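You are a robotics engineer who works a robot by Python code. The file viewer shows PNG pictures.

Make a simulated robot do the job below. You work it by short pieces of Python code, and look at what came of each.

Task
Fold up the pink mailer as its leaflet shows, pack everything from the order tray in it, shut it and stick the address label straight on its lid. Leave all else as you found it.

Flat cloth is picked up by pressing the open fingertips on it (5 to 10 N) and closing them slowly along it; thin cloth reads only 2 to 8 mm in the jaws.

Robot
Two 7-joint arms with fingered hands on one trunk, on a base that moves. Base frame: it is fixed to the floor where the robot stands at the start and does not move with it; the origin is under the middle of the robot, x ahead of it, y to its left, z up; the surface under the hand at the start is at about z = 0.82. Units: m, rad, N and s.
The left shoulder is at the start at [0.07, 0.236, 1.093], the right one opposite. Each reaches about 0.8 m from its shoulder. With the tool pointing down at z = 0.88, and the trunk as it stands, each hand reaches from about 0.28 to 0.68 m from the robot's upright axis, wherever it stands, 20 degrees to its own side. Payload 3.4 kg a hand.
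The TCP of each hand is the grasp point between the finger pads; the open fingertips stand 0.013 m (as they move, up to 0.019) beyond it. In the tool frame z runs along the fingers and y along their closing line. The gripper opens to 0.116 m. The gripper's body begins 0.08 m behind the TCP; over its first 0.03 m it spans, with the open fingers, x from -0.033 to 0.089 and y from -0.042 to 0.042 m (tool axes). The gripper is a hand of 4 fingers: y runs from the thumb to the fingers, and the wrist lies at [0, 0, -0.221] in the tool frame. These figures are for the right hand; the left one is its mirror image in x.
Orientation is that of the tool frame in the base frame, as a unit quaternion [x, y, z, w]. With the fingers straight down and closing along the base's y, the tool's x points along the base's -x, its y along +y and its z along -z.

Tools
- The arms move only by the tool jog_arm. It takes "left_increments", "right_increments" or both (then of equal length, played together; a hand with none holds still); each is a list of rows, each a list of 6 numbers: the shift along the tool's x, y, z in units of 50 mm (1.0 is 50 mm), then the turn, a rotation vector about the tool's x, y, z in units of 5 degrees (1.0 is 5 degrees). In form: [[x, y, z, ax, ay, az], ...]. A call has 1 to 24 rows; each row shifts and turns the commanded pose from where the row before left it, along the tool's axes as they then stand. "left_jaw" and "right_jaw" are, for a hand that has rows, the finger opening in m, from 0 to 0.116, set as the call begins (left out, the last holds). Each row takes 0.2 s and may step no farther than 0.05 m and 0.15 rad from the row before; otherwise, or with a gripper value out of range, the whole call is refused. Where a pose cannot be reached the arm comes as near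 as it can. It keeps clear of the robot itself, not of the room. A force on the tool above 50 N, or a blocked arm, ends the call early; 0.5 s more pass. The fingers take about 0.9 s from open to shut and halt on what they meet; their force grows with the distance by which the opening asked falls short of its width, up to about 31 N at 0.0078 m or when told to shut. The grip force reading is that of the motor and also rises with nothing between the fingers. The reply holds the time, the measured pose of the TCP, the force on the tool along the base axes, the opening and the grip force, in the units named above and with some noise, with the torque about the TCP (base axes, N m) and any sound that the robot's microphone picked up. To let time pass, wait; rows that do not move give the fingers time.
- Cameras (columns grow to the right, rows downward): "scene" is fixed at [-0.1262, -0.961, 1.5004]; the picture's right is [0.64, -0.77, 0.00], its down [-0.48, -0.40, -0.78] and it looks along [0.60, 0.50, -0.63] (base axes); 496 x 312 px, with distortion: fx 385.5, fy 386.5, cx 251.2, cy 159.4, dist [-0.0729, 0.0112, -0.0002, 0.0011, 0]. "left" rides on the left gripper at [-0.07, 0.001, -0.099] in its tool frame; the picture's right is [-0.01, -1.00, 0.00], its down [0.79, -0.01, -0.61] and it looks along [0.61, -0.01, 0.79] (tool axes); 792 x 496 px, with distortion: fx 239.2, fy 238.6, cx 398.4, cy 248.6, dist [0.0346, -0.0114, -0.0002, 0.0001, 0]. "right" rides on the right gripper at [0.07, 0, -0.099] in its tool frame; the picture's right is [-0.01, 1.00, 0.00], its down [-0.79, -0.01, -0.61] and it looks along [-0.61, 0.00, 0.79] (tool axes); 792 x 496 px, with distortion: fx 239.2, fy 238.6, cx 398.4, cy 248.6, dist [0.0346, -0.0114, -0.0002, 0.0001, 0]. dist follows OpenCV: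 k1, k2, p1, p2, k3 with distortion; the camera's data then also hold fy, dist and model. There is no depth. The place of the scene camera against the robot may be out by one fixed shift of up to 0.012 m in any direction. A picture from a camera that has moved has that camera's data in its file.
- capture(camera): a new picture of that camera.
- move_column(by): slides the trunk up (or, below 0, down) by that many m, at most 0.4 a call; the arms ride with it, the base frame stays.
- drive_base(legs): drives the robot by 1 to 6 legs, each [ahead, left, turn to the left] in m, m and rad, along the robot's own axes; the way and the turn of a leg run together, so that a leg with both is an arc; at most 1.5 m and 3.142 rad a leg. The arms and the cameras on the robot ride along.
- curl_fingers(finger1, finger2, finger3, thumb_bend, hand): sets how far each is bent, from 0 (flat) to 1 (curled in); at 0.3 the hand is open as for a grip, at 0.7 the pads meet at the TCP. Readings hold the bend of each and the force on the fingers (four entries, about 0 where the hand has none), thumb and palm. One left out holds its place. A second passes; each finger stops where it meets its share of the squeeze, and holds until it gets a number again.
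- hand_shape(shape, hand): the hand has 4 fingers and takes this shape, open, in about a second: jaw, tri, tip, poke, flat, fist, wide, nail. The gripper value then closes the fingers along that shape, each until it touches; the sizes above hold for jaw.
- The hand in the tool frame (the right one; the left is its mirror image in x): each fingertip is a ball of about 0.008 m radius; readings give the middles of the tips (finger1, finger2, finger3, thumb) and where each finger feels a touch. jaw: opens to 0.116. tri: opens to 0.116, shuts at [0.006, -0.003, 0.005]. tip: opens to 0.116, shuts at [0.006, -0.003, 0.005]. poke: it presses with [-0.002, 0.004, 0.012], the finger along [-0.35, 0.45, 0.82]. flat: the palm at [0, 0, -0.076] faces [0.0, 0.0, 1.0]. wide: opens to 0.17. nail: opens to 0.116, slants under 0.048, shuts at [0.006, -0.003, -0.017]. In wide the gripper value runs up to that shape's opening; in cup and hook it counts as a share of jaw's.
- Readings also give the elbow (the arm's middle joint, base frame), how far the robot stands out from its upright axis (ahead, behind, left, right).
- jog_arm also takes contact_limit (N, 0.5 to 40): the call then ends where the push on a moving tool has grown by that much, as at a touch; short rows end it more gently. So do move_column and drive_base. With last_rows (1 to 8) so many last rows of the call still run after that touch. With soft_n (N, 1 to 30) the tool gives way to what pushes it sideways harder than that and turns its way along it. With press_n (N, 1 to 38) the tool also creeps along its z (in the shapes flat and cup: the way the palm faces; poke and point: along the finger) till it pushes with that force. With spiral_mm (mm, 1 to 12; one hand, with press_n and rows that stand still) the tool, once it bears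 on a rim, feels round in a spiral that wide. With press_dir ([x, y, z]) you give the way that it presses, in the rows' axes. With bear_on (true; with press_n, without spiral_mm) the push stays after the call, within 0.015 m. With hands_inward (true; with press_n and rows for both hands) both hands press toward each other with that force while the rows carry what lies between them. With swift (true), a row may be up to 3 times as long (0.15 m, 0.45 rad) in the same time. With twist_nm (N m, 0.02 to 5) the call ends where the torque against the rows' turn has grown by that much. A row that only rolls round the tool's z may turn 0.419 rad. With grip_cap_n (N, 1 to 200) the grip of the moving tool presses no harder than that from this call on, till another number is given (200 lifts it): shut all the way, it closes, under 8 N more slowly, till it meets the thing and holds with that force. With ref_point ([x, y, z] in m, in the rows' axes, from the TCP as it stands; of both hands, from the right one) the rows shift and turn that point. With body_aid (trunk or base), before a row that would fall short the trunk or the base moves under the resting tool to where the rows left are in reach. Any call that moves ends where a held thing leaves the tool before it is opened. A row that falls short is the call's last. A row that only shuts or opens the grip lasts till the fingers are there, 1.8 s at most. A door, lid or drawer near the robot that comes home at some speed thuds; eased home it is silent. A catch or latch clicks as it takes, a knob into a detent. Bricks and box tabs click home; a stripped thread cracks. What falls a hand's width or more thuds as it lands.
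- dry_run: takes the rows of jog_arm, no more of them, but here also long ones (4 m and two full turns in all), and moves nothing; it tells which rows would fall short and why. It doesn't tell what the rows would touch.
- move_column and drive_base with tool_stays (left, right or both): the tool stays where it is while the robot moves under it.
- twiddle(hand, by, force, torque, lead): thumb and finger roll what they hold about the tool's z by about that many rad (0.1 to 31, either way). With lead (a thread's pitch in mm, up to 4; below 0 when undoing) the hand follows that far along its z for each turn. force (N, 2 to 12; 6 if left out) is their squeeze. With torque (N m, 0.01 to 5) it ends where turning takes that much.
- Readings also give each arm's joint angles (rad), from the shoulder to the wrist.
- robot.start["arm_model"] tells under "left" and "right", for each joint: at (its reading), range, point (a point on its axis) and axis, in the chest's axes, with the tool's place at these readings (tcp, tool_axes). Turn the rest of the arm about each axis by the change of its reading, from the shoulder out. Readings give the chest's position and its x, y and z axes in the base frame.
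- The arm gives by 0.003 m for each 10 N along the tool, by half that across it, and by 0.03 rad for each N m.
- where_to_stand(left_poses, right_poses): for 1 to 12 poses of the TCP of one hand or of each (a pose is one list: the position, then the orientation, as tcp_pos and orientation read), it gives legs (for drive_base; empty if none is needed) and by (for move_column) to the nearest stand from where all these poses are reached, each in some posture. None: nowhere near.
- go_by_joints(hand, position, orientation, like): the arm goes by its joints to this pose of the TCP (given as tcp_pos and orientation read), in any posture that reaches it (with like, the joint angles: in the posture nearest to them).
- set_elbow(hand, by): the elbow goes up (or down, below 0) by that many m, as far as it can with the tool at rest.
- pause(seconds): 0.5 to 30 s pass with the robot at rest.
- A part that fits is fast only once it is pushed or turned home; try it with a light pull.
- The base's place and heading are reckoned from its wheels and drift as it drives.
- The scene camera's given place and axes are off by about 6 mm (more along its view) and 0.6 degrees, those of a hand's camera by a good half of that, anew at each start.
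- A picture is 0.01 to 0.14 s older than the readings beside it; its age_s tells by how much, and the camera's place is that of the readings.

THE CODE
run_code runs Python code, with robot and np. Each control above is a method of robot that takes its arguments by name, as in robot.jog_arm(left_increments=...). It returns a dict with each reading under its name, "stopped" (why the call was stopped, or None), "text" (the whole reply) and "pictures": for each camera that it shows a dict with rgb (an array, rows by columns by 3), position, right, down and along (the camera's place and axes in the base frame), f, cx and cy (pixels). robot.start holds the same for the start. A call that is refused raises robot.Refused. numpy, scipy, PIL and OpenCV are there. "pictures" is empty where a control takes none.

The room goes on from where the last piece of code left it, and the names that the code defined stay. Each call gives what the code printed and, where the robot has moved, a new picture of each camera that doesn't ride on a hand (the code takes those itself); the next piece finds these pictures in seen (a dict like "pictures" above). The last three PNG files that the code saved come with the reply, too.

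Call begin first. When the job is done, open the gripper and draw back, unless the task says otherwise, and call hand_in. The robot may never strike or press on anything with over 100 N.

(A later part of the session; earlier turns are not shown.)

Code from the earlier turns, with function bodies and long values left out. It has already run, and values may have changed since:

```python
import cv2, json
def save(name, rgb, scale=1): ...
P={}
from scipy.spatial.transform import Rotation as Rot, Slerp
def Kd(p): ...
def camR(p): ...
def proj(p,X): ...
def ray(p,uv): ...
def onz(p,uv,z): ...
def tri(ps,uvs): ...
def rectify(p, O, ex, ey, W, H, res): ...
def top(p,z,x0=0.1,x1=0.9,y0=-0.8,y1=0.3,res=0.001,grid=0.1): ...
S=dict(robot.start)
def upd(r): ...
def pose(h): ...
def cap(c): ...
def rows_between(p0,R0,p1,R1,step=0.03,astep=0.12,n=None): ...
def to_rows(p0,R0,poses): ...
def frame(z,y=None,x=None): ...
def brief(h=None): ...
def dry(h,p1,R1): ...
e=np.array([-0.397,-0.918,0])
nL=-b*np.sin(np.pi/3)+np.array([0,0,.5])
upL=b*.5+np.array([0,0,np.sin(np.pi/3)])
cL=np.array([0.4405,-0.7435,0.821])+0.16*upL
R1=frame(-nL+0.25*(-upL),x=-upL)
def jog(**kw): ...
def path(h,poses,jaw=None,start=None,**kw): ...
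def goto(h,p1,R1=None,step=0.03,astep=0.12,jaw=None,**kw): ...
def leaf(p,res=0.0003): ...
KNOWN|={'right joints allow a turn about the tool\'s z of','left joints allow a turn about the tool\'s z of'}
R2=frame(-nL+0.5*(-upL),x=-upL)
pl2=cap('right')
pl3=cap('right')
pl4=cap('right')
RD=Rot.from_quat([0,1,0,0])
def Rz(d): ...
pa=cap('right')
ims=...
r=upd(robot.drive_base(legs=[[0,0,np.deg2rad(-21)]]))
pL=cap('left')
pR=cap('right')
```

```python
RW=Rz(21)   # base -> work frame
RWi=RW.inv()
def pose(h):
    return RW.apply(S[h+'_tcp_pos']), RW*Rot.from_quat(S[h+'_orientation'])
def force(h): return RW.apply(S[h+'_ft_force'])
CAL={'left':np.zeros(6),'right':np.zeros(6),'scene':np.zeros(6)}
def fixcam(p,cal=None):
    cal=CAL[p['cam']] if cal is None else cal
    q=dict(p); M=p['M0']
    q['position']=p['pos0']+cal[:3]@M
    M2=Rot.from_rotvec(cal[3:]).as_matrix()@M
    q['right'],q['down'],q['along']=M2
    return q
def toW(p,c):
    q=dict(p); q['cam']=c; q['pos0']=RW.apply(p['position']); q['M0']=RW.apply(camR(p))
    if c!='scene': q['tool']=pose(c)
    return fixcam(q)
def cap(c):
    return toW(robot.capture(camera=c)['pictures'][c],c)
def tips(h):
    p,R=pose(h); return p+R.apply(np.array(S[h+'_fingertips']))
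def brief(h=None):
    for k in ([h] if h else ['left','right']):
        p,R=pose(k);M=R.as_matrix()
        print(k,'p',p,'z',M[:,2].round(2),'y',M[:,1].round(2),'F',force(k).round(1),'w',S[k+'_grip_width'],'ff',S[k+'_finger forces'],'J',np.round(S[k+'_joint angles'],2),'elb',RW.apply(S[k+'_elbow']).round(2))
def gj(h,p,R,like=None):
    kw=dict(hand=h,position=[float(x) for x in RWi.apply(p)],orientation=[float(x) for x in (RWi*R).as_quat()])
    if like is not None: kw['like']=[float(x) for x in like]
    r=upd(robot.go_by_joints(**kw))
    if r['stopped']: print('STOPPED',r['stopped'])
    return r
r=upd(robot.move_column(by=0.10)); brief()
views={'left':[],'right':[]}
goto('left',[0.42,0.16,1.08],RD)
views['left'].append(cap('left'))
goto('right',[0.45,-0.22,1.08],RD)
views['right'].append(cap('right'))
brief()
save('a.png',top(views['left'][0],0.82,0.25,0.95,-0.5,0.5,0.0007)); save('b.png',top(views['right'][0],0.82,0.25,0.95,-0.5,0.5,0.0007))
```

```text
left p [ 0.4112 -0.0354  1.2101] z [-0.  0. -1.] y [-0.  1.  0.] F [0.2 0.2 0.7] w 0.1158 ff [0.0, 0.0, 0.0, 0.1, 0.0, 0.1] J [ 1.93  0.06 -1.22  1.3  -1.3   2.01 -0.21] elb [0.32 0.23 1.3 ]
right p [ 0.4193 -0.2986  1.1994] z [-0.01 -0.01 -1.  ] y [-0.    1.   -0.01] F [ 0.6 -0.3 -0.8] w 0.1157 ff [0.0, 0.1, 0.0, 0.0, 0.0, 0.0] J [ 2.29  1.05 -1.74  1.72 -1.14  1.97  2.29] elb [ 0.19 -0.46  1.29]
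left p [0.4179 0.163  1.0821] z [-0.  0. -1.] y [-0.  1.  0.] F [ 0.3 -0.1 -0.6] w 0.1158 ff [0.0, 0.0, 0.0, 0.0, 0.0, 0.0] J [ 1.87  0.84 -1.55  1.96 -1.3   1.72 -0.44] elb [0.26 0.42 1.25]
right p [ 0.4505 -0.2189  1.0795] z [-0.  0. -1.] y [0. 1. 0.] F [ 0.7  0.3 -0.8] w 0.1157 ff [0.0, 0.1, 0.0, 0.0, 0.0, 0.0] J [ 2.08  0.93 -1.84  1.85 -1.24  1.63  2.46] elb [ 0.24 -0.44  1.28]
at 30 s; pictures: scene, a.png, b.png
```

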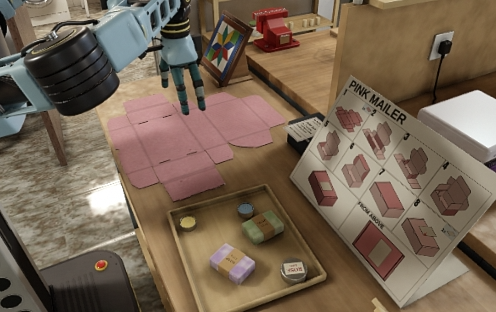

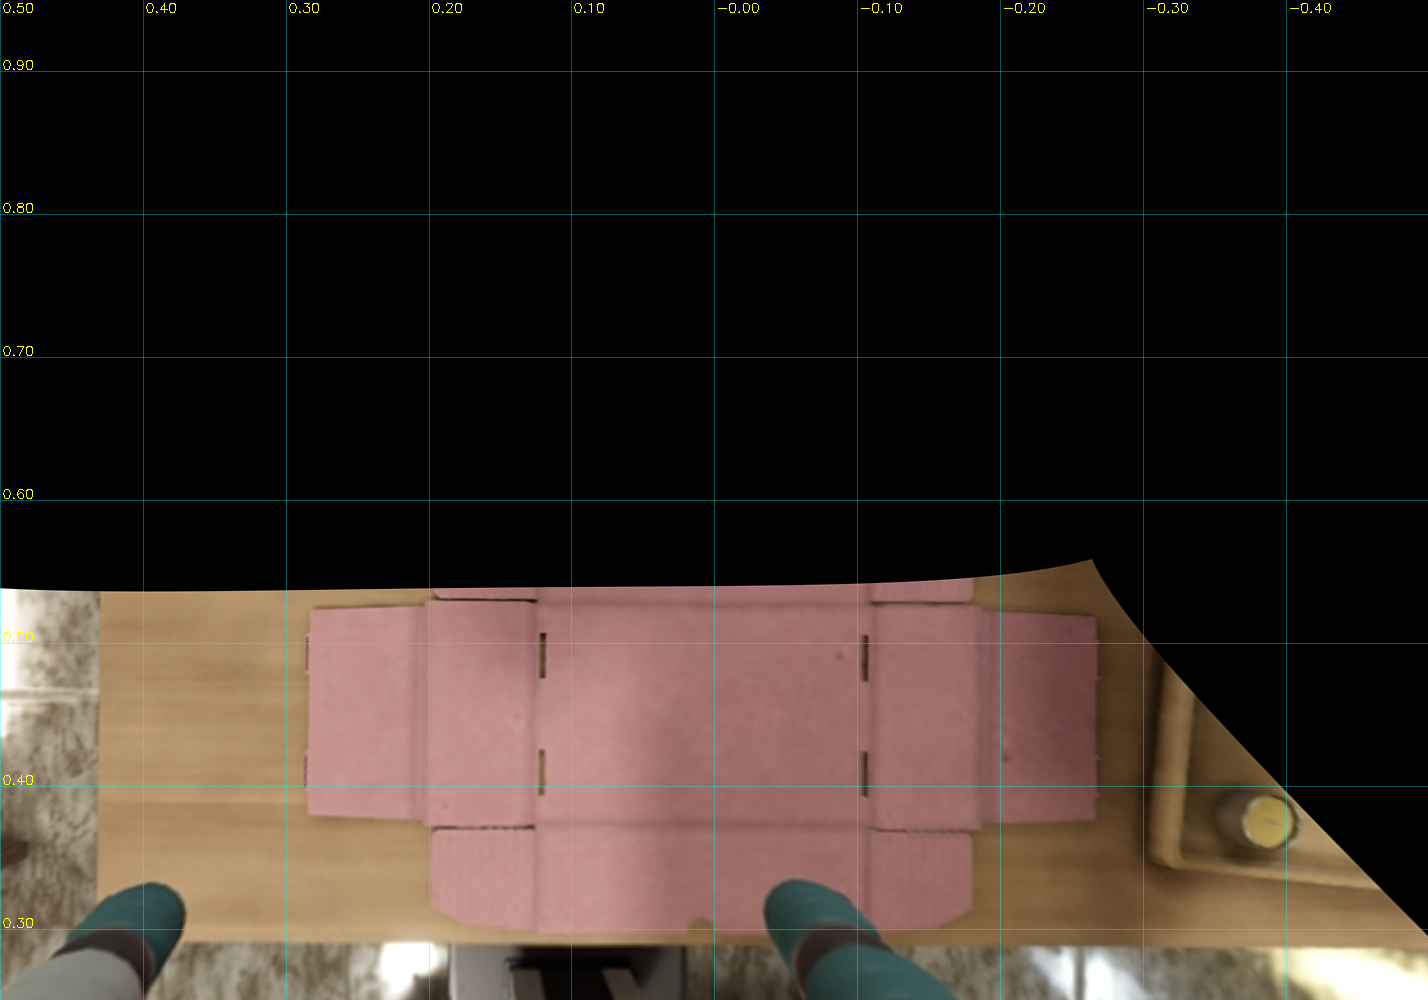

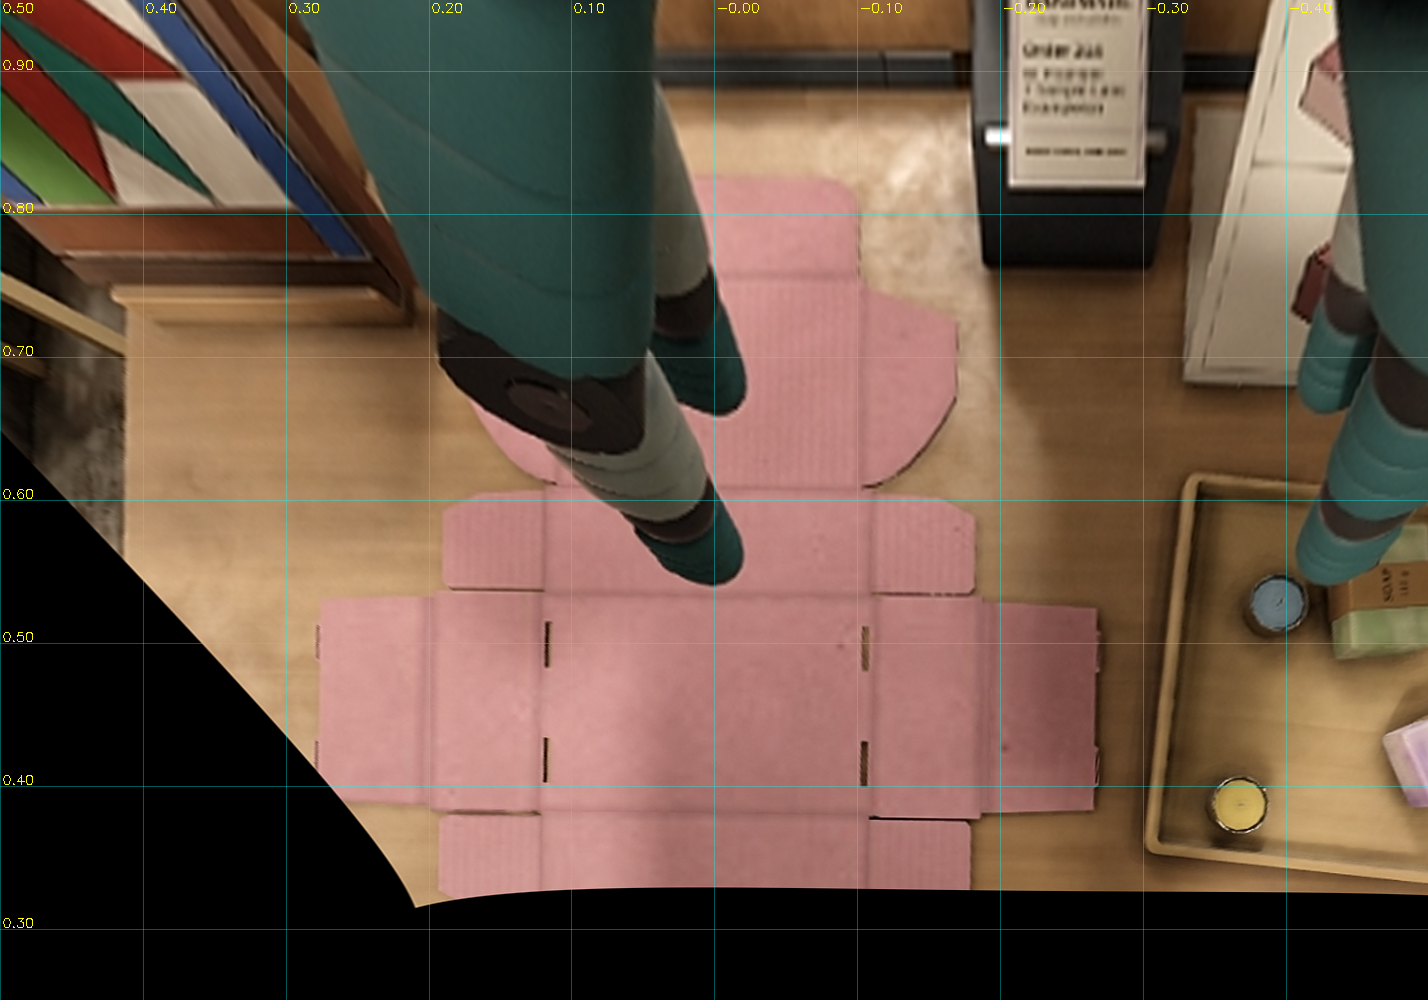

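```python
AM=robot.start['arm_model']
def fk_chest(h,q,allpts=False):
    m=AM[h];Rm=np.eye(3);t=np.zeros(3);pts=[];axs=[]
    for i in range(7):
        a=np.array(m['axis'][i]);a=a/np.linalg.norm(a);pt=np.array(m['point'][i])
        pts.append(Rm@pt+t);axs.append(Rm@a)
        Ri=cv2.Rodrigues(a*(q[i]-m['at'][i]))[0]
        t=Rm@(pt-Ri@pt)+t;Rm=Rm@Ri
    p=Rm@np.array(m['tcp'])+t; M=Rm@np.array(m['tool_axes']).T
    return (p,M,np.array(pts),np.array(axs)) if allpts else (p,M)
def chest():
    return RW.apply(S['chest position']), RW.as_matrix()@np.array(S['chest axes']).T
def fk(h,q,dz=0):
    c,C=chest();p,M,pts,_=fk_chest(h,q,True);c=c+[0,0,dz]
    return c+C@p,Rot.from_matrix(C@M),c+pts@C.T
for h in ['left','right']:
    p,R,_=fk(h,S[h+'_joint angles']);p0,R0=pose(h);print(p-p0,(R*R0.inv()).as_rotvec())
def look(h,target,yaw,tilt,dist):
    # camera side = direction yaw (deg) from the tool; tool z tilted so that target is 10 deg off tool z
    s=1 if h=='right' else -1
    c=np.array([np.cos(np.deg2rad(yaw)),np.sin(np.deg2rad(yaw)),0])
    t=np.deg2rad(tilt)
    z=np.array([0,0,-1])*np.cos(t)+c*np.sin(t)
    R=frame(z,x=s*c)
    v=R.apply([-s*np.sin(np.deg2rad(9)),0,np.cos(np.deg2rad(9))])
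    camp=np.array(target)-dist*v
    return camp-R.apply([s*0.07,0,-0.099]),R
ctr=[0.455,0.005,0.822]
goto('left',[0.35,0.33,1.10],RD)
for yaw,tilt,d in [(180,5,0.33),(180,-15,0.24),(135,0,0.3),(90,0,0.36),(45,5,0.3),(0,10,0.28),(90,20,0.36)]:
    p,R=look('right',ctr,yaw,tilt,d); goto('right',p,R); upd(robot.pause(seconds=0.5)); views['right'].append(cap('right'))
    brief('right')
goto('right',[0.36,-0.30,1.10],Rz(-90)*RD)
for yaw,tilt,d in [(0,10,0.33),(0,15,0.24),(-45,5,0.3),(-90,0,0.36),(-135,0,0.3),(-170,0,0.28),(-90,20,0.36)]:
    p,R=look('left',ctr,yaw,tilt,d); goto('left',p,R); upd(robot.pause(seconds=0.5)); views['left'].append(cap('left'))
    brief('left')
for h in views:
    ims=[top(v,0.822,0.28,0.62,-0.3,0.3,0.0012,grid=0.1) for v in views[h]]
    while len(ims)<9: ims.append(ims[0]*0)
    save(h+'.png',np.vstack([np.hstack(ims[i:i+3]) for i in (0,3,6)]))
```

```text
[-0.0019  0.002   0.0007] [-0.0022 -0.0041 -0.0007]
[-0.0021  0.002   0.0013] [-0.0039  0.0009  0.0017]
right p [0.4931 0.0042 1.0468] z [-0.08 -0.   -1.  ] y [-0.  1. -0.] F [-0.4 -0.1 -0.2] w 0.1157 ff [0.0, 0.0, 0.0, 0.0, 0.1, 0.1] J [ 1.89  0.14 -1.79  1.23 -1.14  1.56  2.62] elb [ 0.33 -0.25  1.27]
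right p [0.4504 0.0044 0.9623] z [ 0.26 -0.   -0.97] y [ 0.  1. -0.] F [0.  0.4 0. ] w 0.1157 ff [0.0, 0.1, 0.1, 0.0, 0.1, 0.1] J [ 2.34 -0.03 -2.36  1.82 -1.09  0.75  2.99] elb [ 0.28 -0.21  1.37]
  >> right hand out of reach, approached as far as the arm can: row 7 (row 7: joint 3, 7 at its end (1 is at the shoulder); short by 0.003 m and 0.07 rad)
right p [ 0.4717 -0.0115  1.0176] z [ 0.01  0.01 -1.  ] y [0.65 0.76 0.01] F [-0.4 -0.8  0.9] w 0.1157 ff [0.1, 0.0, 0.0, 0.0, 0.0, 0.1] J [ 2.45 -0.12 -2.55  1.54 -0.35  0.97  3.02] elb [ 0.26 -0.19  1.39]
  >> right hand out of reach, approached as far as the arm can: row 1 (row 1: joint 3, 7 at its end (1 is at the shoulder); short by 0.006 m and 0.105 rad)
right p [ 0.4722 -0.0115  1.0202] z [ 0.01  0.01 -1.  ] y [0.66 0.75 0.01] F [-0.4  0.4 -0.4] w 0.1157 ff [0.0, 0.0, 0.0, 0.0, 0.0, 0.0] J [ 2.45 -0.12 -2.55  1.53 -0.34  0.97  3.03] elb [ 0.26 -0.19  1.39]
  >> right hand out of reach, approached as far as the arm can: row 1 (row 1: joint 3, 7 at its end (1 is at the shoulder); short by 0.004 m and 0.105 rad)
right p [ 0.4707 -0.0131  1.0204] z [ 0.    0.01 -1.  ] y [0.66 0.75 0.01] F [-0.5 -1.2 -0.3] w 0.1157 ff [0.1, 0.0, 0.0, 0.1, 0.0, 0.0] J [ 2.45 -0.11 -2.55  1.53 -0.34  0.99  3.02] elb [ 0.26 -0.19  1.38]
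  >> right hand out of reach, approached as far as the arm can: row 1 (row 1: joint 3, 7 at its end (1 is at the shoulder); short by 0.004 m and 0.105 rad)
right p [ 0.4706 -0.0111  1.0201] z [-0.    0.02 -1.  ] y [0.67 0.74 0.01] F [ 0.3 -1.   1.2] w 0.1157 ff [0.0, 0.1, 0.1, 0.0, 0.1, 0.0] J [ 2.45 -0.1  -2.55  1.53 -0.34  0.98  3.02] elb [ 0.26 -0.19  1.39]
  >> right hand out of reach, approached as far as the arm can: row 1 (row 1: joint 3, 7 at its end (1 is at the shoulder); short by 0.006 m and 0.07 rad)
right p [ 0.4714 -0.0165  1.0249] z [-0.02  0.05 -1.  ] y [0.69 0.72 0.02] F [0.4 0.5 0.3] w 0.1157 ff [0.0, 0.1, 0.1, 0.1, 0.0, 0.0] J [ 2.45 -0.06 -2.55  1.54 -0.32  0.99  3.02] elb [ 0.26 -0.2   1.39]
  >> right hand out of reach, approached as far as the arm can: row 1 (row 1: joint 3, 7 at its end (1 is at the shoulder); short by 0.019 m and 0.07 rad)
  >> left_touch: [-, -, -, [-0.0215, -0.0619, -0.0124]]
  >> right_touch: [-, -, -, [0.0235, -0.0565, -0.0264]]
left p [0.3959 0.0074 1.0426] z [ 0.18 -0.   -0.98] y [-0.  1. -0.] F [-6.2 17.1  6.9] w 0.1159 ff [0.1, 0.1, 0.1, 0.0, 0.0, 0.1] J [ 1.85  0.38 -1.6   1.96 -1.49  1.54  0.01] elb [0.33 0.31 1.26]
STOPPED: stopped in row 4 (right hand): the force on the tool passed its limit at 54 N (the readings are from after the stop) (hand on the other arm); the commanded pose is now the measured one
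  >> left_touch: [-, -, -, [-0.0228, -0.0722, -0.0162]]
  >> right_touch: [-, -, -, [0.0235, -0.0574, -0.0166]]
  >> stops so far: 1, the hardest at 54 N
  >> stopped in row 4 (right hand): the force on the tool passed its limit at 54 N (the readings are from after the stop) (hand on the other arm); the commanded pose is now the measured one
left p [0.3939 0.0091 1.013 ] z [ 0.25  0.04 -0.97] y [-0.01  1.    0.04] F [ 0.  10.2  0.3] w 0.1162 ff [0.0, 0.0, 0.1, 0.1, 0.0, 0.1] J [ 1.83  0.35 -1.68  2.01 -1.61  1.51  0.09] elb [0.33 0.31 1.26]
  >> stops so far: 1, the hardest at 54 N
left p [0.4194 0.0268 1.0216] z [ 0.18 -0.11 -0.98] y [0.72 0.69 0.06] F [-40.3   2.4  11.3] w 0.1162 ff [0.1, 0.1, 0.0, 0.0, 0.0, 0.1] J [ 1.77  0.53 -1.62  2.   -1.57  1.42 -0.9 ] elb [0.31 0.35 1.24]
STOPPED: stopped in row 3 (left hand): the force on the tool passed its limit at 53 N (the readings are from after the stop) (hand on the other arm); the commanded pose is now the measured one
  >> stops so far: 2, the hardest at 54 N
  >> stopped in row 3 (left hand): the force on the tool passed its limit at 53 N (the readings are from after the stop) (hand on the other arm); the commanded pose is now the measured one
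left p [0.4246 0.0268 1.0255] z [ 0.18 -0.11 -0.98] y [0.76 0.65 0.07] F [-2.8 -0.4 -1.7] w 0.1162 ff [0.0, 0.0, 0.1, 0.0, 0.0, 0.0] J [ 1.76  0.52 -1.61  1.98 -1.57  1.43 -0.98] elb [0.32 0.35 1.24]
STOPPED: stopped in row 9 (left hand): the force on the tool passed its limit at 51 N (the readings are from after the stop) (hand on the other arm); the commanded pose is now the measured one
  >> left_touch: [[-0.0235, 0.0817, 0.0025], -, -, -]
  >> right_touch: [[0.0231, 0.0729, -0.0248], -, -, -]
  >> stops so far: 3, the hardest at 54 N
  >> stopped in row 9 (left hand): the force on the tool passed its limit at 51 N (the readings are from after the stop) (hand on the other arm); the commanded pose is now the measured one
left p [0.4501 0.0381 1.0228] z [ 0.1  -0.08 -0.99] y [ 0.99 -0.04  0.11] F [ 0.7 12.7  1.2] w 0.1157 ff [0.0, 0.1, 0.0, 0.1, 0.0, 0.0] J [ 1.72  0.5  -1.58  1.82 -1.51  1.49 -1.87] elb [0.32 0.34 1.23]
STOPPED: stopped in row 7 (left hand): the force on the tool passed its limit at 51 N (the readings are from after the stop) (hand on the other arm); the commanded pose is now the measured one
  >> left_touch: [[-0.0196, 0.0704, 0.0025], -, -, -]
  >> right_touch: [[0.0203, 0.0728, -0.0246], -, -, -]
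  >> stops so far: 4, the hardest at 54 N
  >> stopped in row 7 (left hand): the force on the tool passed its limit at 51 N (the readings are from after the stop) (hand on the other arm); the commanded pose is now the measured one
left p [0.472  0.0427 1.0158] z [ 0.07 -0.06 -1.  ] y [ 0.89 -0.45  0.09] F [ 8.2 22.7  0.3] w 0.1147 ff [0.1, 0.0, 0.0, 0.1, 0.0, 0.1] J [ 1.71  0.46 -1.58  1.69 -1.5   1.52 -2.37] elb [0.32 0.33 1.23]
  >> stops so far: 4, the hardest at 54 N
left p [0.4543 0.0991 1.0572] z [-0.02 -0.34 -0.94] y [ 1.   -0.07 -0.  ] F [-0.1 -0.4  0.3] w 0.1148 ff [0.0, 0.1, 0.0, 0.0, 0.0, 0.0] J [ 1.67  0.81 -1.45  1.83 -1.26  1.45 -2.17] elb [0.28 0.41 1.21]
at 62 s; hardest force stop 54 N; pictures: scene, left.png, right.png
```

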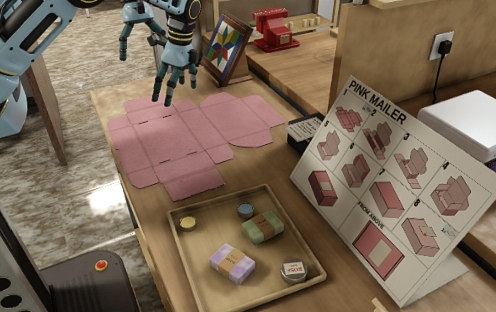

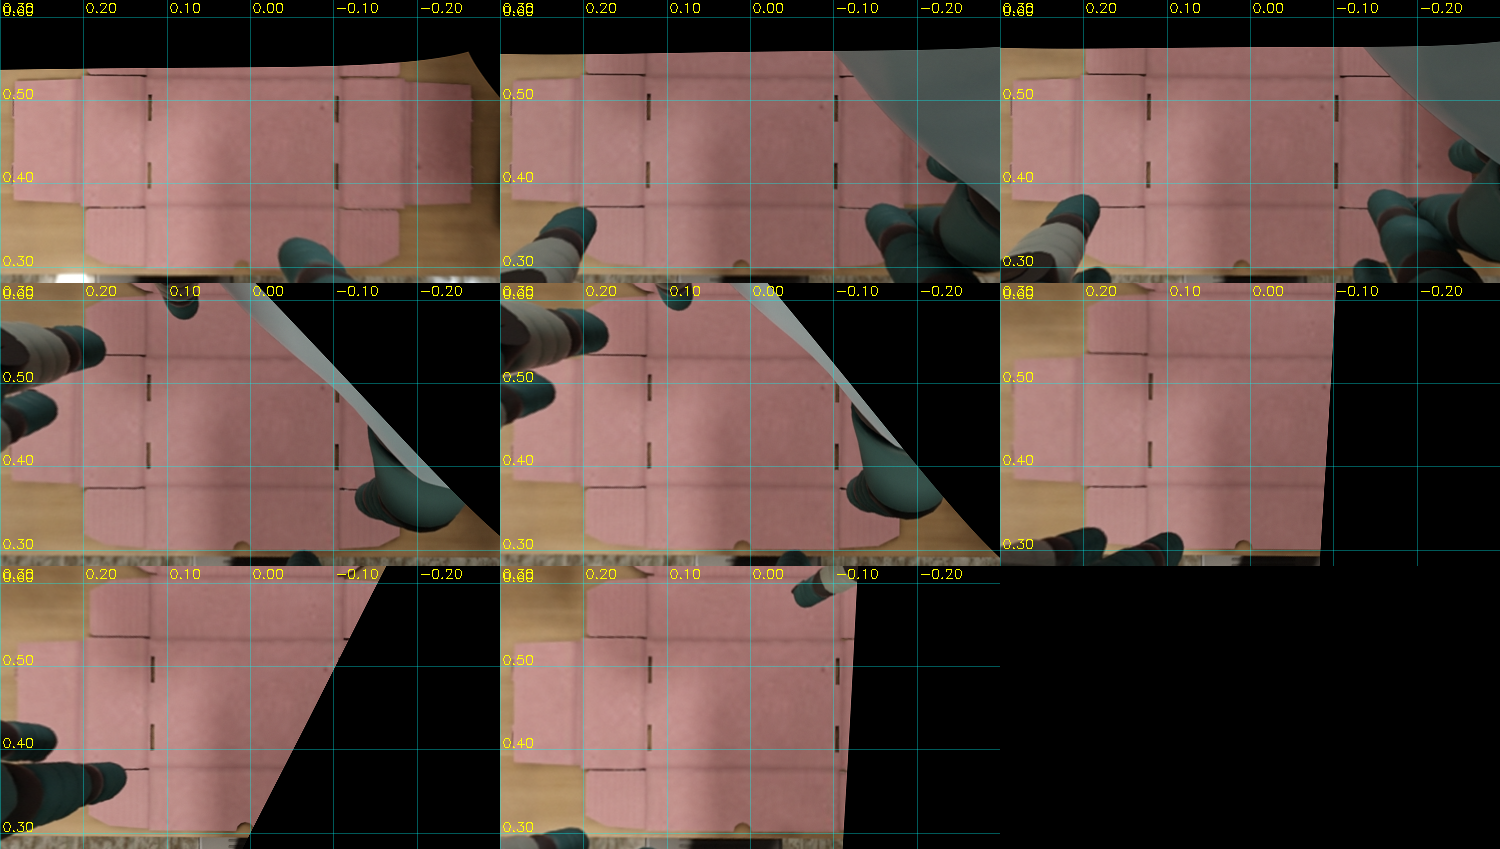

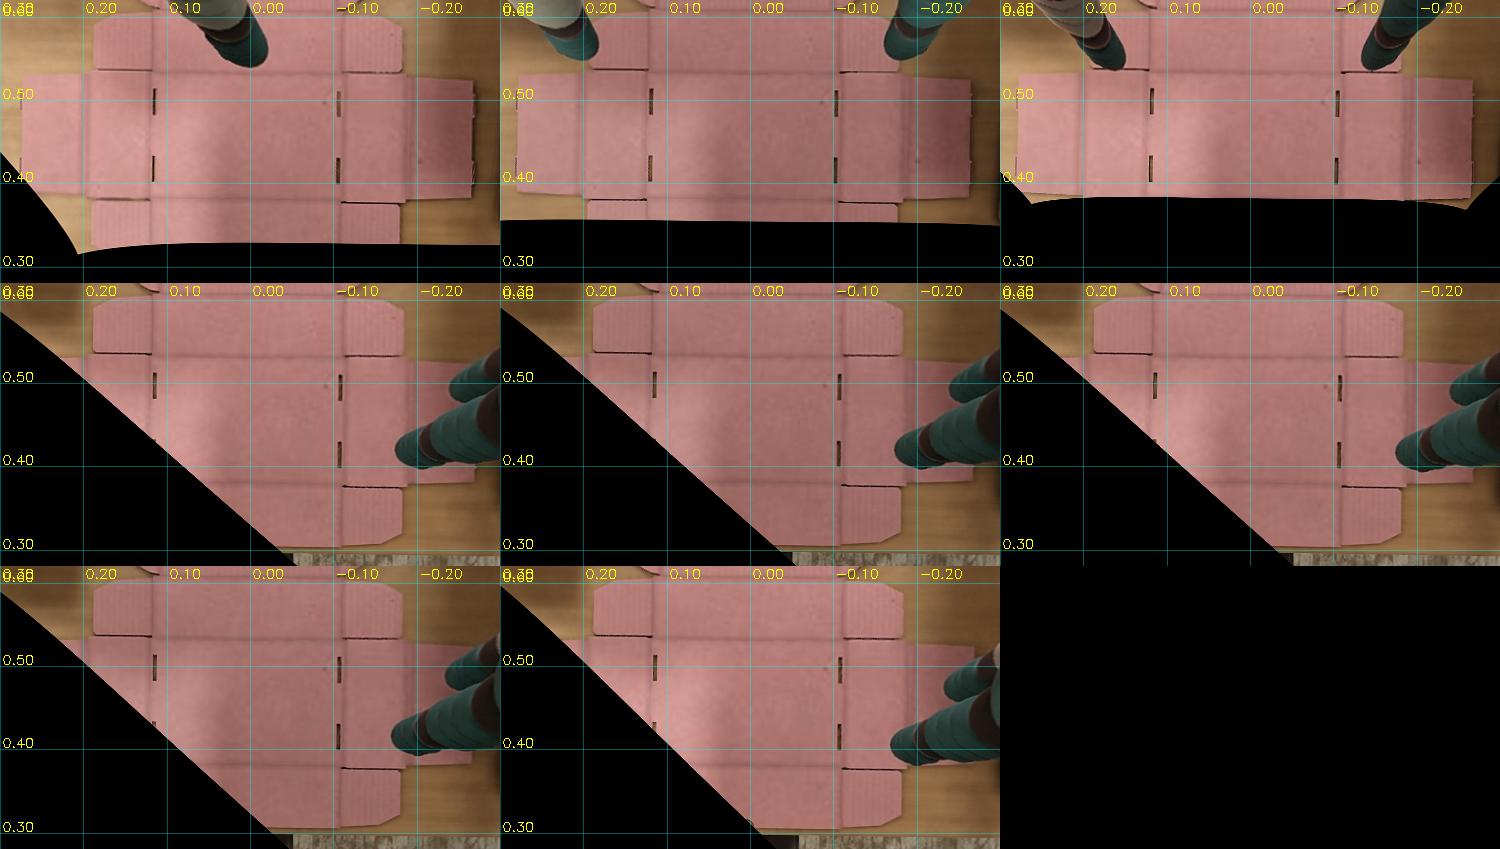

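```python
class Halt(Exception): pass
KNOWN|={'stops so far'}
def jog(ok_stop=False,**kw):
    r=robot.jog_arm(**kw); upd(r)
    for k in ('left_touch','right_touch'):
        if k not in r: S[k]=None
    for line in r['text'].split('\n'):
        key=line.split(':')[0]
        if key not in KNOWN and line.strip(): print('  >>',line)
    if 'out of reach' in r['text']: raise Halt('short')
    if r['stopped'] and not ok_stop: raise Halt(r['stopped'])
    return r
brief()
print(tips('left'),tips('right'),S['left_bend'],S['right_bend'])
save('a.png',cap('scene')['rgb'],3)
```

```text
left p [0.4543 0.0991 1.0572] z [-0.02 -0.34 -0.94] y [ 1.   -0.07 -0.  ] F [-0.1 -0.4  0.3] w 0.1148 ff [0.0, 0.1, 0.0, 0.0, 0.0, 0.0] J [ 1.67  0.81 -1.45  1.83 -1.26  1.45 -2.17] elb [0.28 0.41 1.21]
right p [ 0.4812 -0.0595  1.0038] z [-0.19  0.05 -0.98] y [ 0.77  0.63 -0.11] F [ 0.4 -0.4 -0.1] w 0.1157 ff [0.1, 0.0, 0.0, 0.0, 0.1, 0.1] J [ 2.3   0.02 -2.58  1.4  -0.33  1.17  3.03] elb [ 0.29 -0.23  1.35]
[[0.5189 0.0748 1.0591]
 [0.5204 0.111  1.0461]
 [0.3909 0.1196 1.0459]
 [0.3888 0.0841 1.0582]] [[ 0.5199 -0.0033  0.994 ]
 [ 0.5422 -0.0328  0.9878]
 [ 0.4402 -0.1162  1.0044]
 [ 0.4176 -0.0853  1.0103]] [0.3, 0.31, 0.31, 0.3] [0.3, 0.3, 0.3, 0.29]
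at 62 s; pictures: a.png
```

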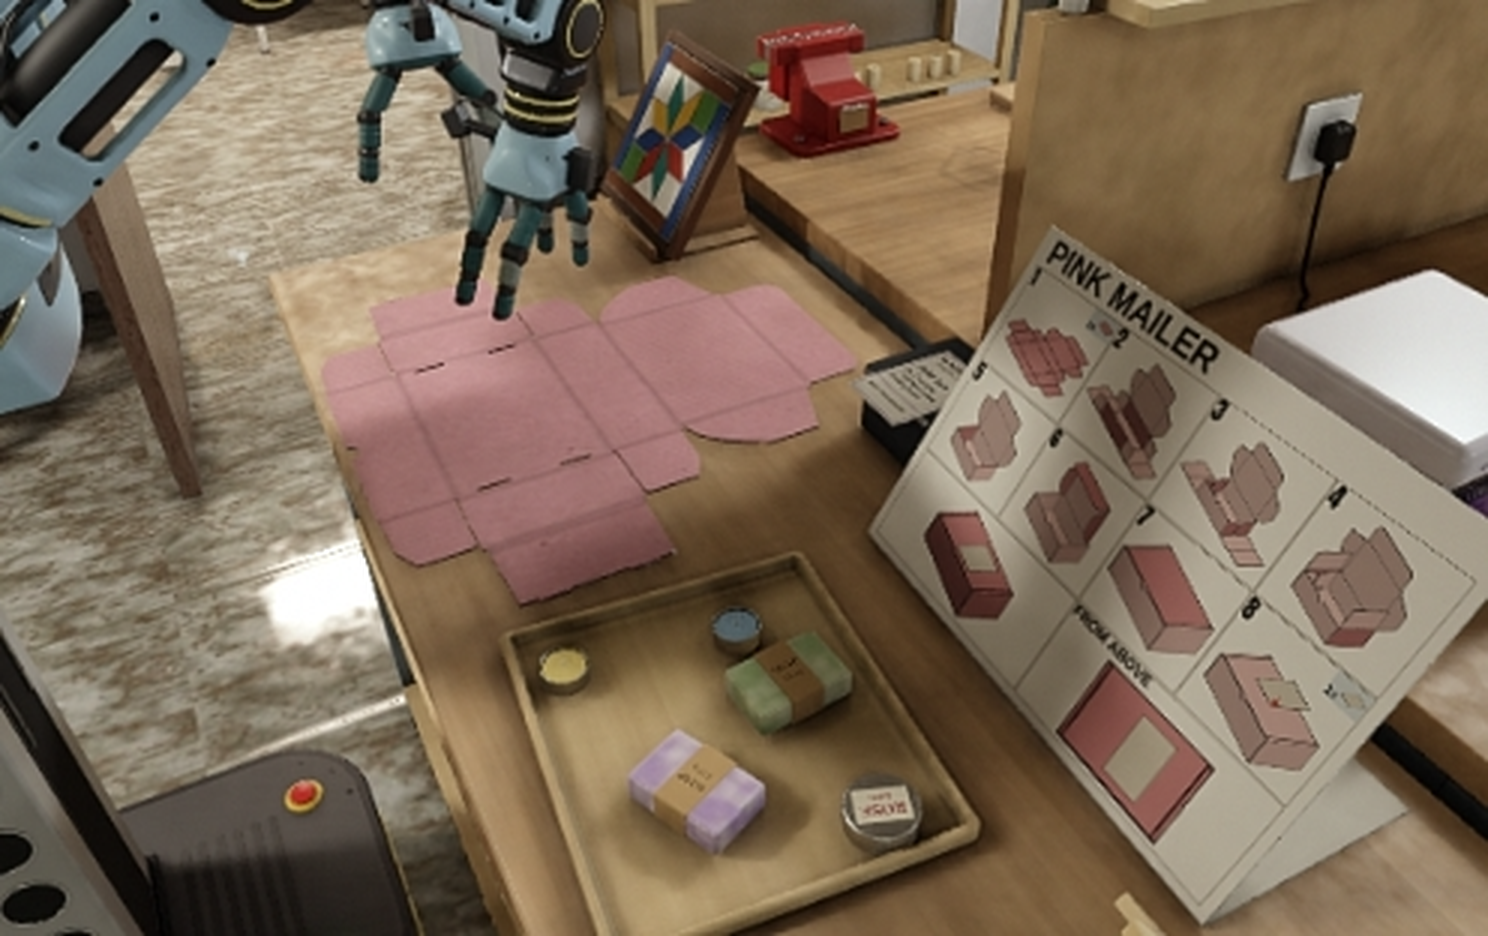

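```python
ZT=0.820
def hand_spheres(h,p,R,ft=None,elbow=None):
    s=1 if h=='right' else -1
    ft=np.array(S[h+'_fingertips']) if ft is None else np.array(ft)
    L=[];names=[]
    kn=np.array([[s*0.019,0.030,-0.083],[-s*0.019,0.030,-0.083],[-s*0.019,-0.030,-0.083],[s*0.019,-0.030,-0.083]])
    for k,t in zip(kn,ft):
        mid=(k+t)/2; mid[1]+=np.sign(k[1])*0.012
        for f,rr in ((0,0.014),(0.5,0.014),(1,0.013)):
            L.append([*(k+(mid-k)*f),rr]);names.append('f')
        L.append([*(mid+(t-mid)*0.5),0.010]);names.append('f')
        L.append([*t,0.008]);names.append('tip')
    for y in (-0.015,0.015): L.append([0,y,-0.105,0.034]);names.append('palm')
    L.append([s*0.07,0,-0.108,0.024]);names.append('cam')
    L.append([s*0.05,0,-0.13,0.02]);names.append('cam')
    for z,rr in ((-0.14,0.034),(-0.18,0.04),(-0.221,0.048)): L.append([0,0,z,rr]);names.append('wrist')
    L=np.array(L);C=p+R.apply(L[:,:3]);rad=L[:,3]
    if elbow is not None:
        w=p+R.apply([0,0,-0.221]); f=np.linspace(0.15,1,7)[:,None]
        C=np.vstack([C,w+(elbow-w)*f]);rad=np.r_[rad,0.042,0.042,0.045,0.045,0.05,0.06,0.065];names+=['arm']*7
    return C,rad,names
def dbox(C,lo,hi):
    d=np.maximum(np.maximum(np.array(lo)-C,C-np.array(hi)),0); return np.linalg.norm(d,axis=1)
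OBST={'frame':([0.715,0.20,0.8],[0.88,0.44,1.05]),'holder':([0.74,-0.31,0.8],[0.88,-0.18,0.90]),
      'leaf0':([0.68,-0.76,0.8],[0.88,-0.32,0.90]),'leaf1':([0.72,-0.76,0.9],[0.88,-0.32,1.0]),'leaf2':([0.78,-0.76,1.0],[0.88,-0.32,1.10]),
      'tray':([0.32,-0.62,0.8],[0.61,-0.30,0.842]),'table':([0.293,-1.2,0.74],[0.885,0.42,ZT]),'wall':([0.92,-1.5,0.8],[1.0,-0.17,1.3])}
def clear(h,p,R,ft=None,other=None,elbow=None,skip=()):
    C,rad,nm=hand_spheres(h,p,R,ft,elbow);out={}
    o='left' if h=='right' else 'right'
    po,Ro=other if other is not None else pose(o)
    Co,ro,no=hand_spheres(o,po,Ro,None,RW.apply(S[o+'_elbow']))
    D=np.linalg.norm(C[:,None]-Co[None],axis=2)-rad[:,None]-ro[None]
    i,j=np.unravel_index(D.argmin(),D.shape);out['other']=(D.min(),nm[i]+'/'+no[j])
    for k,(lo,hi) in OBST.items():
        if k in skip: continue
        d=dbox(C,lo,hi)-rad
        if k=='table': d=np.where(np.array(nm)=='tip',d+0.02,np.where(np.array(nm)=='f',d+0.008,d))
        out[k]=(d.min(),nm[d.argmin()])
    return out
def checkpath(h,poses,others=None,margin=0.006,skip=()):
    worst={}
    for i,(p,R) in enumerate(poses):
        for k,v in clear(h,p,R,other=None if others is None else others[i],skip=skip).items():
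            if k not in worst or v[0]<worst[k][0]: worst[k]=(round(float(v[0]),4),v[1],i)
    bad={k:v for k,v in worst.items() if v[0]<margin}
    if bad: raise Halt('clearance %s %s'%(h,bad))
    return worst
def dryrows(d):
    t=robot.dry_run(**d)['text']
    if not t.startswith('every row is in reach'): raise Halt('dry: '+t)
def path(h,poses,jaw=None,start=None,margin=0.006,skip=(),dry=True,**kw):
    p0,R0=start if start else pose(h)
    checkpath(h,poses,margin=margin,skip=skip)
    rows=to_rows(p0,R0,poses); r=None
    for i in range(0,len(rows),24):
        a={h+'_increments':rows[i:i+24]}
        if dry: dryrows(a)
        if jaw is not None: a[h+'_jaw']=jaw
        r=jog(**a,**kw)
        if r['stopped']: break
    return r
def via(h,wps,step=0.035,astep=0.13,**kw):
    p0,R0=pose(h);poses=[]
    for p,R in wps:
        if R is None: R=R0
        p=np.array(p,float);poses+=rows_between(p0,R0,p,R,step,astep);p0,R0=p,R
    return path(h,poses,**kw)
def goto(h,p1,R1=None,**kw): return via(h,[(p1,R1)],**kw)
def D(h,yaw,z=(0,0,-1)):
    s=1 if h=='right' else -1
    return frame(z,x=s*np.array([np.cos(np.deg2rad(yaw)),np.sin(np.deg2rad(yaw)),0]))
print(clear('left',*pose('left')))
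via('left',[([0.42,0.22,1.08],D('left',-90)),([0.38,0.30,1.08],D('left',-45))])
via('right',[([0.46,-0.12,1.04],D('right',170)),([0.42,-0.2,1.06],D('right',230))])
brief()
```

```text
{'other': (np.float64(0.05376085468876484), 'cam/cam'), 'frame': (np.float64(0.20268593742492022), 'f'), 'holder': (np.float64(0.3649758389417088), 'tip'), 'leaf0': (np.float64(0.447113220846098), 'tip'), 'leaf1': (np.float64(0.43898422594548614), 'tip'), 'leaf2': (np.float64(0.4653196182123468), 'tip'), 'tray': (np.float64(0.4251399655649581), 'tip'), 'table': (np.float64(0.23786698568426065), 'tip'), 'wall': (np.float64(0.4618829329085833), 'tip')}
left p [0.3803 0.2993 1.0804] z [-0.01 -0.01 -1.  ] y [ 0.7   0.71 -0.01] F [-0.1  0.8 -0.4] w 0.1148 ff [0.1, 0.0, 0.0, 0.0, 0.0, 0.0] J [ 1.83  1.32 -1.47  2.12 -1.32  1.83 -1.52] elb [0.16 0.49 1.22]
right p [ 0.4162 -0.1988  1.061 ] z [ 0.01 -0.   -1.  ] y [-0.75  0.66 -0.01] F [-0.1  0.2 -0.3] w 0.1157 ff [0.0, 0.0, 0.0, 0.0, 0.0, 0.1] J [ 2.36  0.88 -2.17  2.02 -1.14  1.42  1.68] elb [ 0.22 -0.43  1.32]
at 69 s; pictures: scene
```

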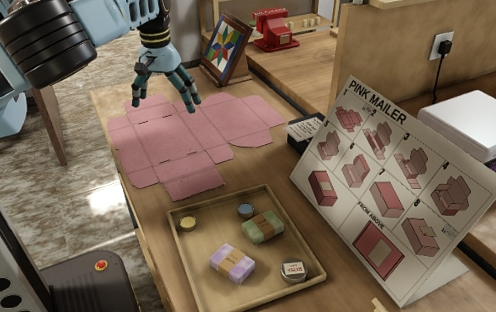

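```python
def settle(t=0.5): return upd(robot.pause(seconds=t))
views['right']=views['right'][:4]
views['left']=[views['left'][0],views['left'][7]]
for yaw,tilt,d in [(230,0,0.3),(270,0,0.36),(270,20,0.3),(315,5,0.3),(360,10,0.28),(360,0,0.24)]:
    p,R=look('right',ctr,yaw,tilt,d); goto('right',p,R); settle(); views['right'].append(cap('right'))
brief('right')
goto('right',[0.38,-0.30,1.08],D('right',-20))
for yaw,tilt,d in [(-45,5,0.3),(0,10,0.33),(0,0,0.24),(45,5,0.3),(90,0,0.36),(90,20,0.3),(135,0,0.3),(170,0,0.28)]:
    p,R=look('left',ctr,yaw,tilt,d); goto('left',p,R); settle(); views['left'].append(cap('left'))
brief('left')
via('left',[([0.42,0.15,1.05],D('left',100)),([0.38,0.30,1.08],D('left',20))])
for h in views:
    ims=[top(v,0.822,0.28,0.62,-0.3,0.3,0.0012,grid=0.1) for v in views[h]]
    while len(ims)<12: ims.append(ims[0]*0)
    save(h+'.png',np.vstack([np.hstack(ims[i:i+3]) for i in (0,3,6,9)]))
```

```text
>> right hand out of reach, approached as far as the arm can: row 4 (row 4: the arm would meet the robot's body; short by 0.013 m and 0.035 rad)
Traceback (most recent call last):
  File "code12", line 69, in goto
    def goto(h,p1,R1=None,**kw): return via(h,[(p1,R1)],**kw)
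                                        ~~~^^^^^^^^^^^^^^^^^^
  File "code12", line 68, in via
    return path(h,poses,**kw)
  File "code12", line 60, in path
    r=jog(**a,**kw)
  File "code11", line 11, in jog
    if 'out of reach' in r['text']: raise Halt('short')
                                    ^^^^^^^^^^^^^^^^^^^
Halt: short
at 75 s; pictures: scene
```

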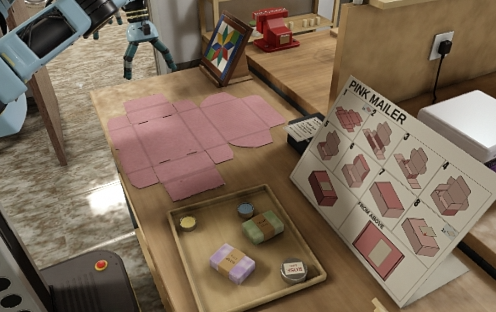

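```python
brief(); print(len(views['right']), chest())
for h in ['left','right']:
    print(fk(h,S[h+'_joint angles'])[2])
```

```text
left p [0.3793 0.3    1.0815] z [-0.01 -0.01 -1.  ] y [ 0.7   0.71 -0.01] F [-1.  -0.8 -0.2] w 0.1148 ff [0.0, 0.1, 0.0, 0.1, 0.1, 0.0] J [ 1.83  1.32 -1.47  2.12 -1.32  1.83 -1.52] elb [0.16 0.5  1.22]
right p [0.4559 0.086  1.0091] z [-0.   -0.3  -0.95] y [-1.  0.  0.] F [ 0.6 -0.3 -0.6] w 0.1157 ff [0.0, 0.0, 0.0, 0.0, 0.1, 0.0] J [ 1.92 -0.37 -2.    0.89 -1.09  1.66  1.14] elb [ 0.3  -0.11  1.26]
6 (array([0.0027, 0.0019, 1.1907]), array([[ 0.9999, -0.0019,  0.0026],
       [ 0.0019,  0.9999,  0.0014],
       [-0.0025, -0.0014,  1.    ]]))
[[0.0702 0.1728 1.1903]
 [0.0701 0.2397 1.1901]
 [0.0893 0.3193 1.1951]
 [0.1604 0.4981 1.2166]
 [0.2428 0.449  1.2489]
 [0.3772 0.3023 1.3034]
 [0.3771 0.3019 1.2484]]
[[ 0.0708 -0.1656  1.1913]
 [ 0.0709 -0.2325  1.1915]
 [ 0.1428 -0.2027  1.2173]
 [ 0.3056 -0.1087  1.2633]
 [ 0.3687 -0.0295  1.2607]
 [ 0.4543  0.1541  1.2208]
 [ 0.4541  0.1375  1.1684]]
at 75 s; pictures: none, as the robot has not moved
```

```python
goto('right',[0.45,-0.05,1.04],D('right',280))
for yaw,tilt,d in [(315,5,0.3),(360,10,0.28),(360,0,0.24)]:
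    p,R=look('right',ctr,yaw,tilt,d); goto('right',p,R); settle(); views['right'].append(cap('right'))
brief('right')
goto('right',[0.38,-0.30,1.08],D('right',-20))
for yaw,tilt,d in [(-45,5,0.3),(0,10,0.33),(0,0,0.24),(45,5,0.3),(90,0,0.36),(90,-15,0.3),(135,0,0.3),(165,0,0.28)]:
    p,R=look('left',ctr,yaw,tilt,d); goto('left',p,R); settle(); views['left'].append(cap('left'))
brief('left')
via('left',[([0.42,0.15,1.05],D('left',100)),([0.38,0.30,1.08],D('left',20))])
for h in views:
    ims=[top(v,0.822,0.28,0.62,-0.3,0.3,0.0012,grid=0.1) for v in views[h]]
    while len(ims)<12: ims.append(ims[0]*0)
    save(h+'.png',np.vstack([np.hstack(ims[i:i+3]) for i in (0,3,6,9)]))
```

```text
right p [0.4224 0.0057 0.9607] z [ 0.  0. -1.] y [ 0. -1. -0.] F [ 0.1  0.5 -0.1] w 0.1157 ff [0.0, 0.0, 0.0, 0.0, 0.0, 0.0] J [ 1.86  0.26 -1.89  1.71 -1.32  1.29 -0.2 ] elb [ 0.33 -0.28  1.26]
left p [ 0.4797 -0.0012  1.0008] z [-0. -0. -1.] y [-0.26 -0.97  0.  ] F [-0.1  0.6 -0.1] w 0.1148 ff [0.0, 0.1, 0.1, 0.0, 0.0, 0.0] J [ 1.82  0.22 -1.77  1.43 -1.31  1.46  2.48] elb [0.33 0.27 1.25]
at 110 s; pictures: scene, left.png, right.png
```

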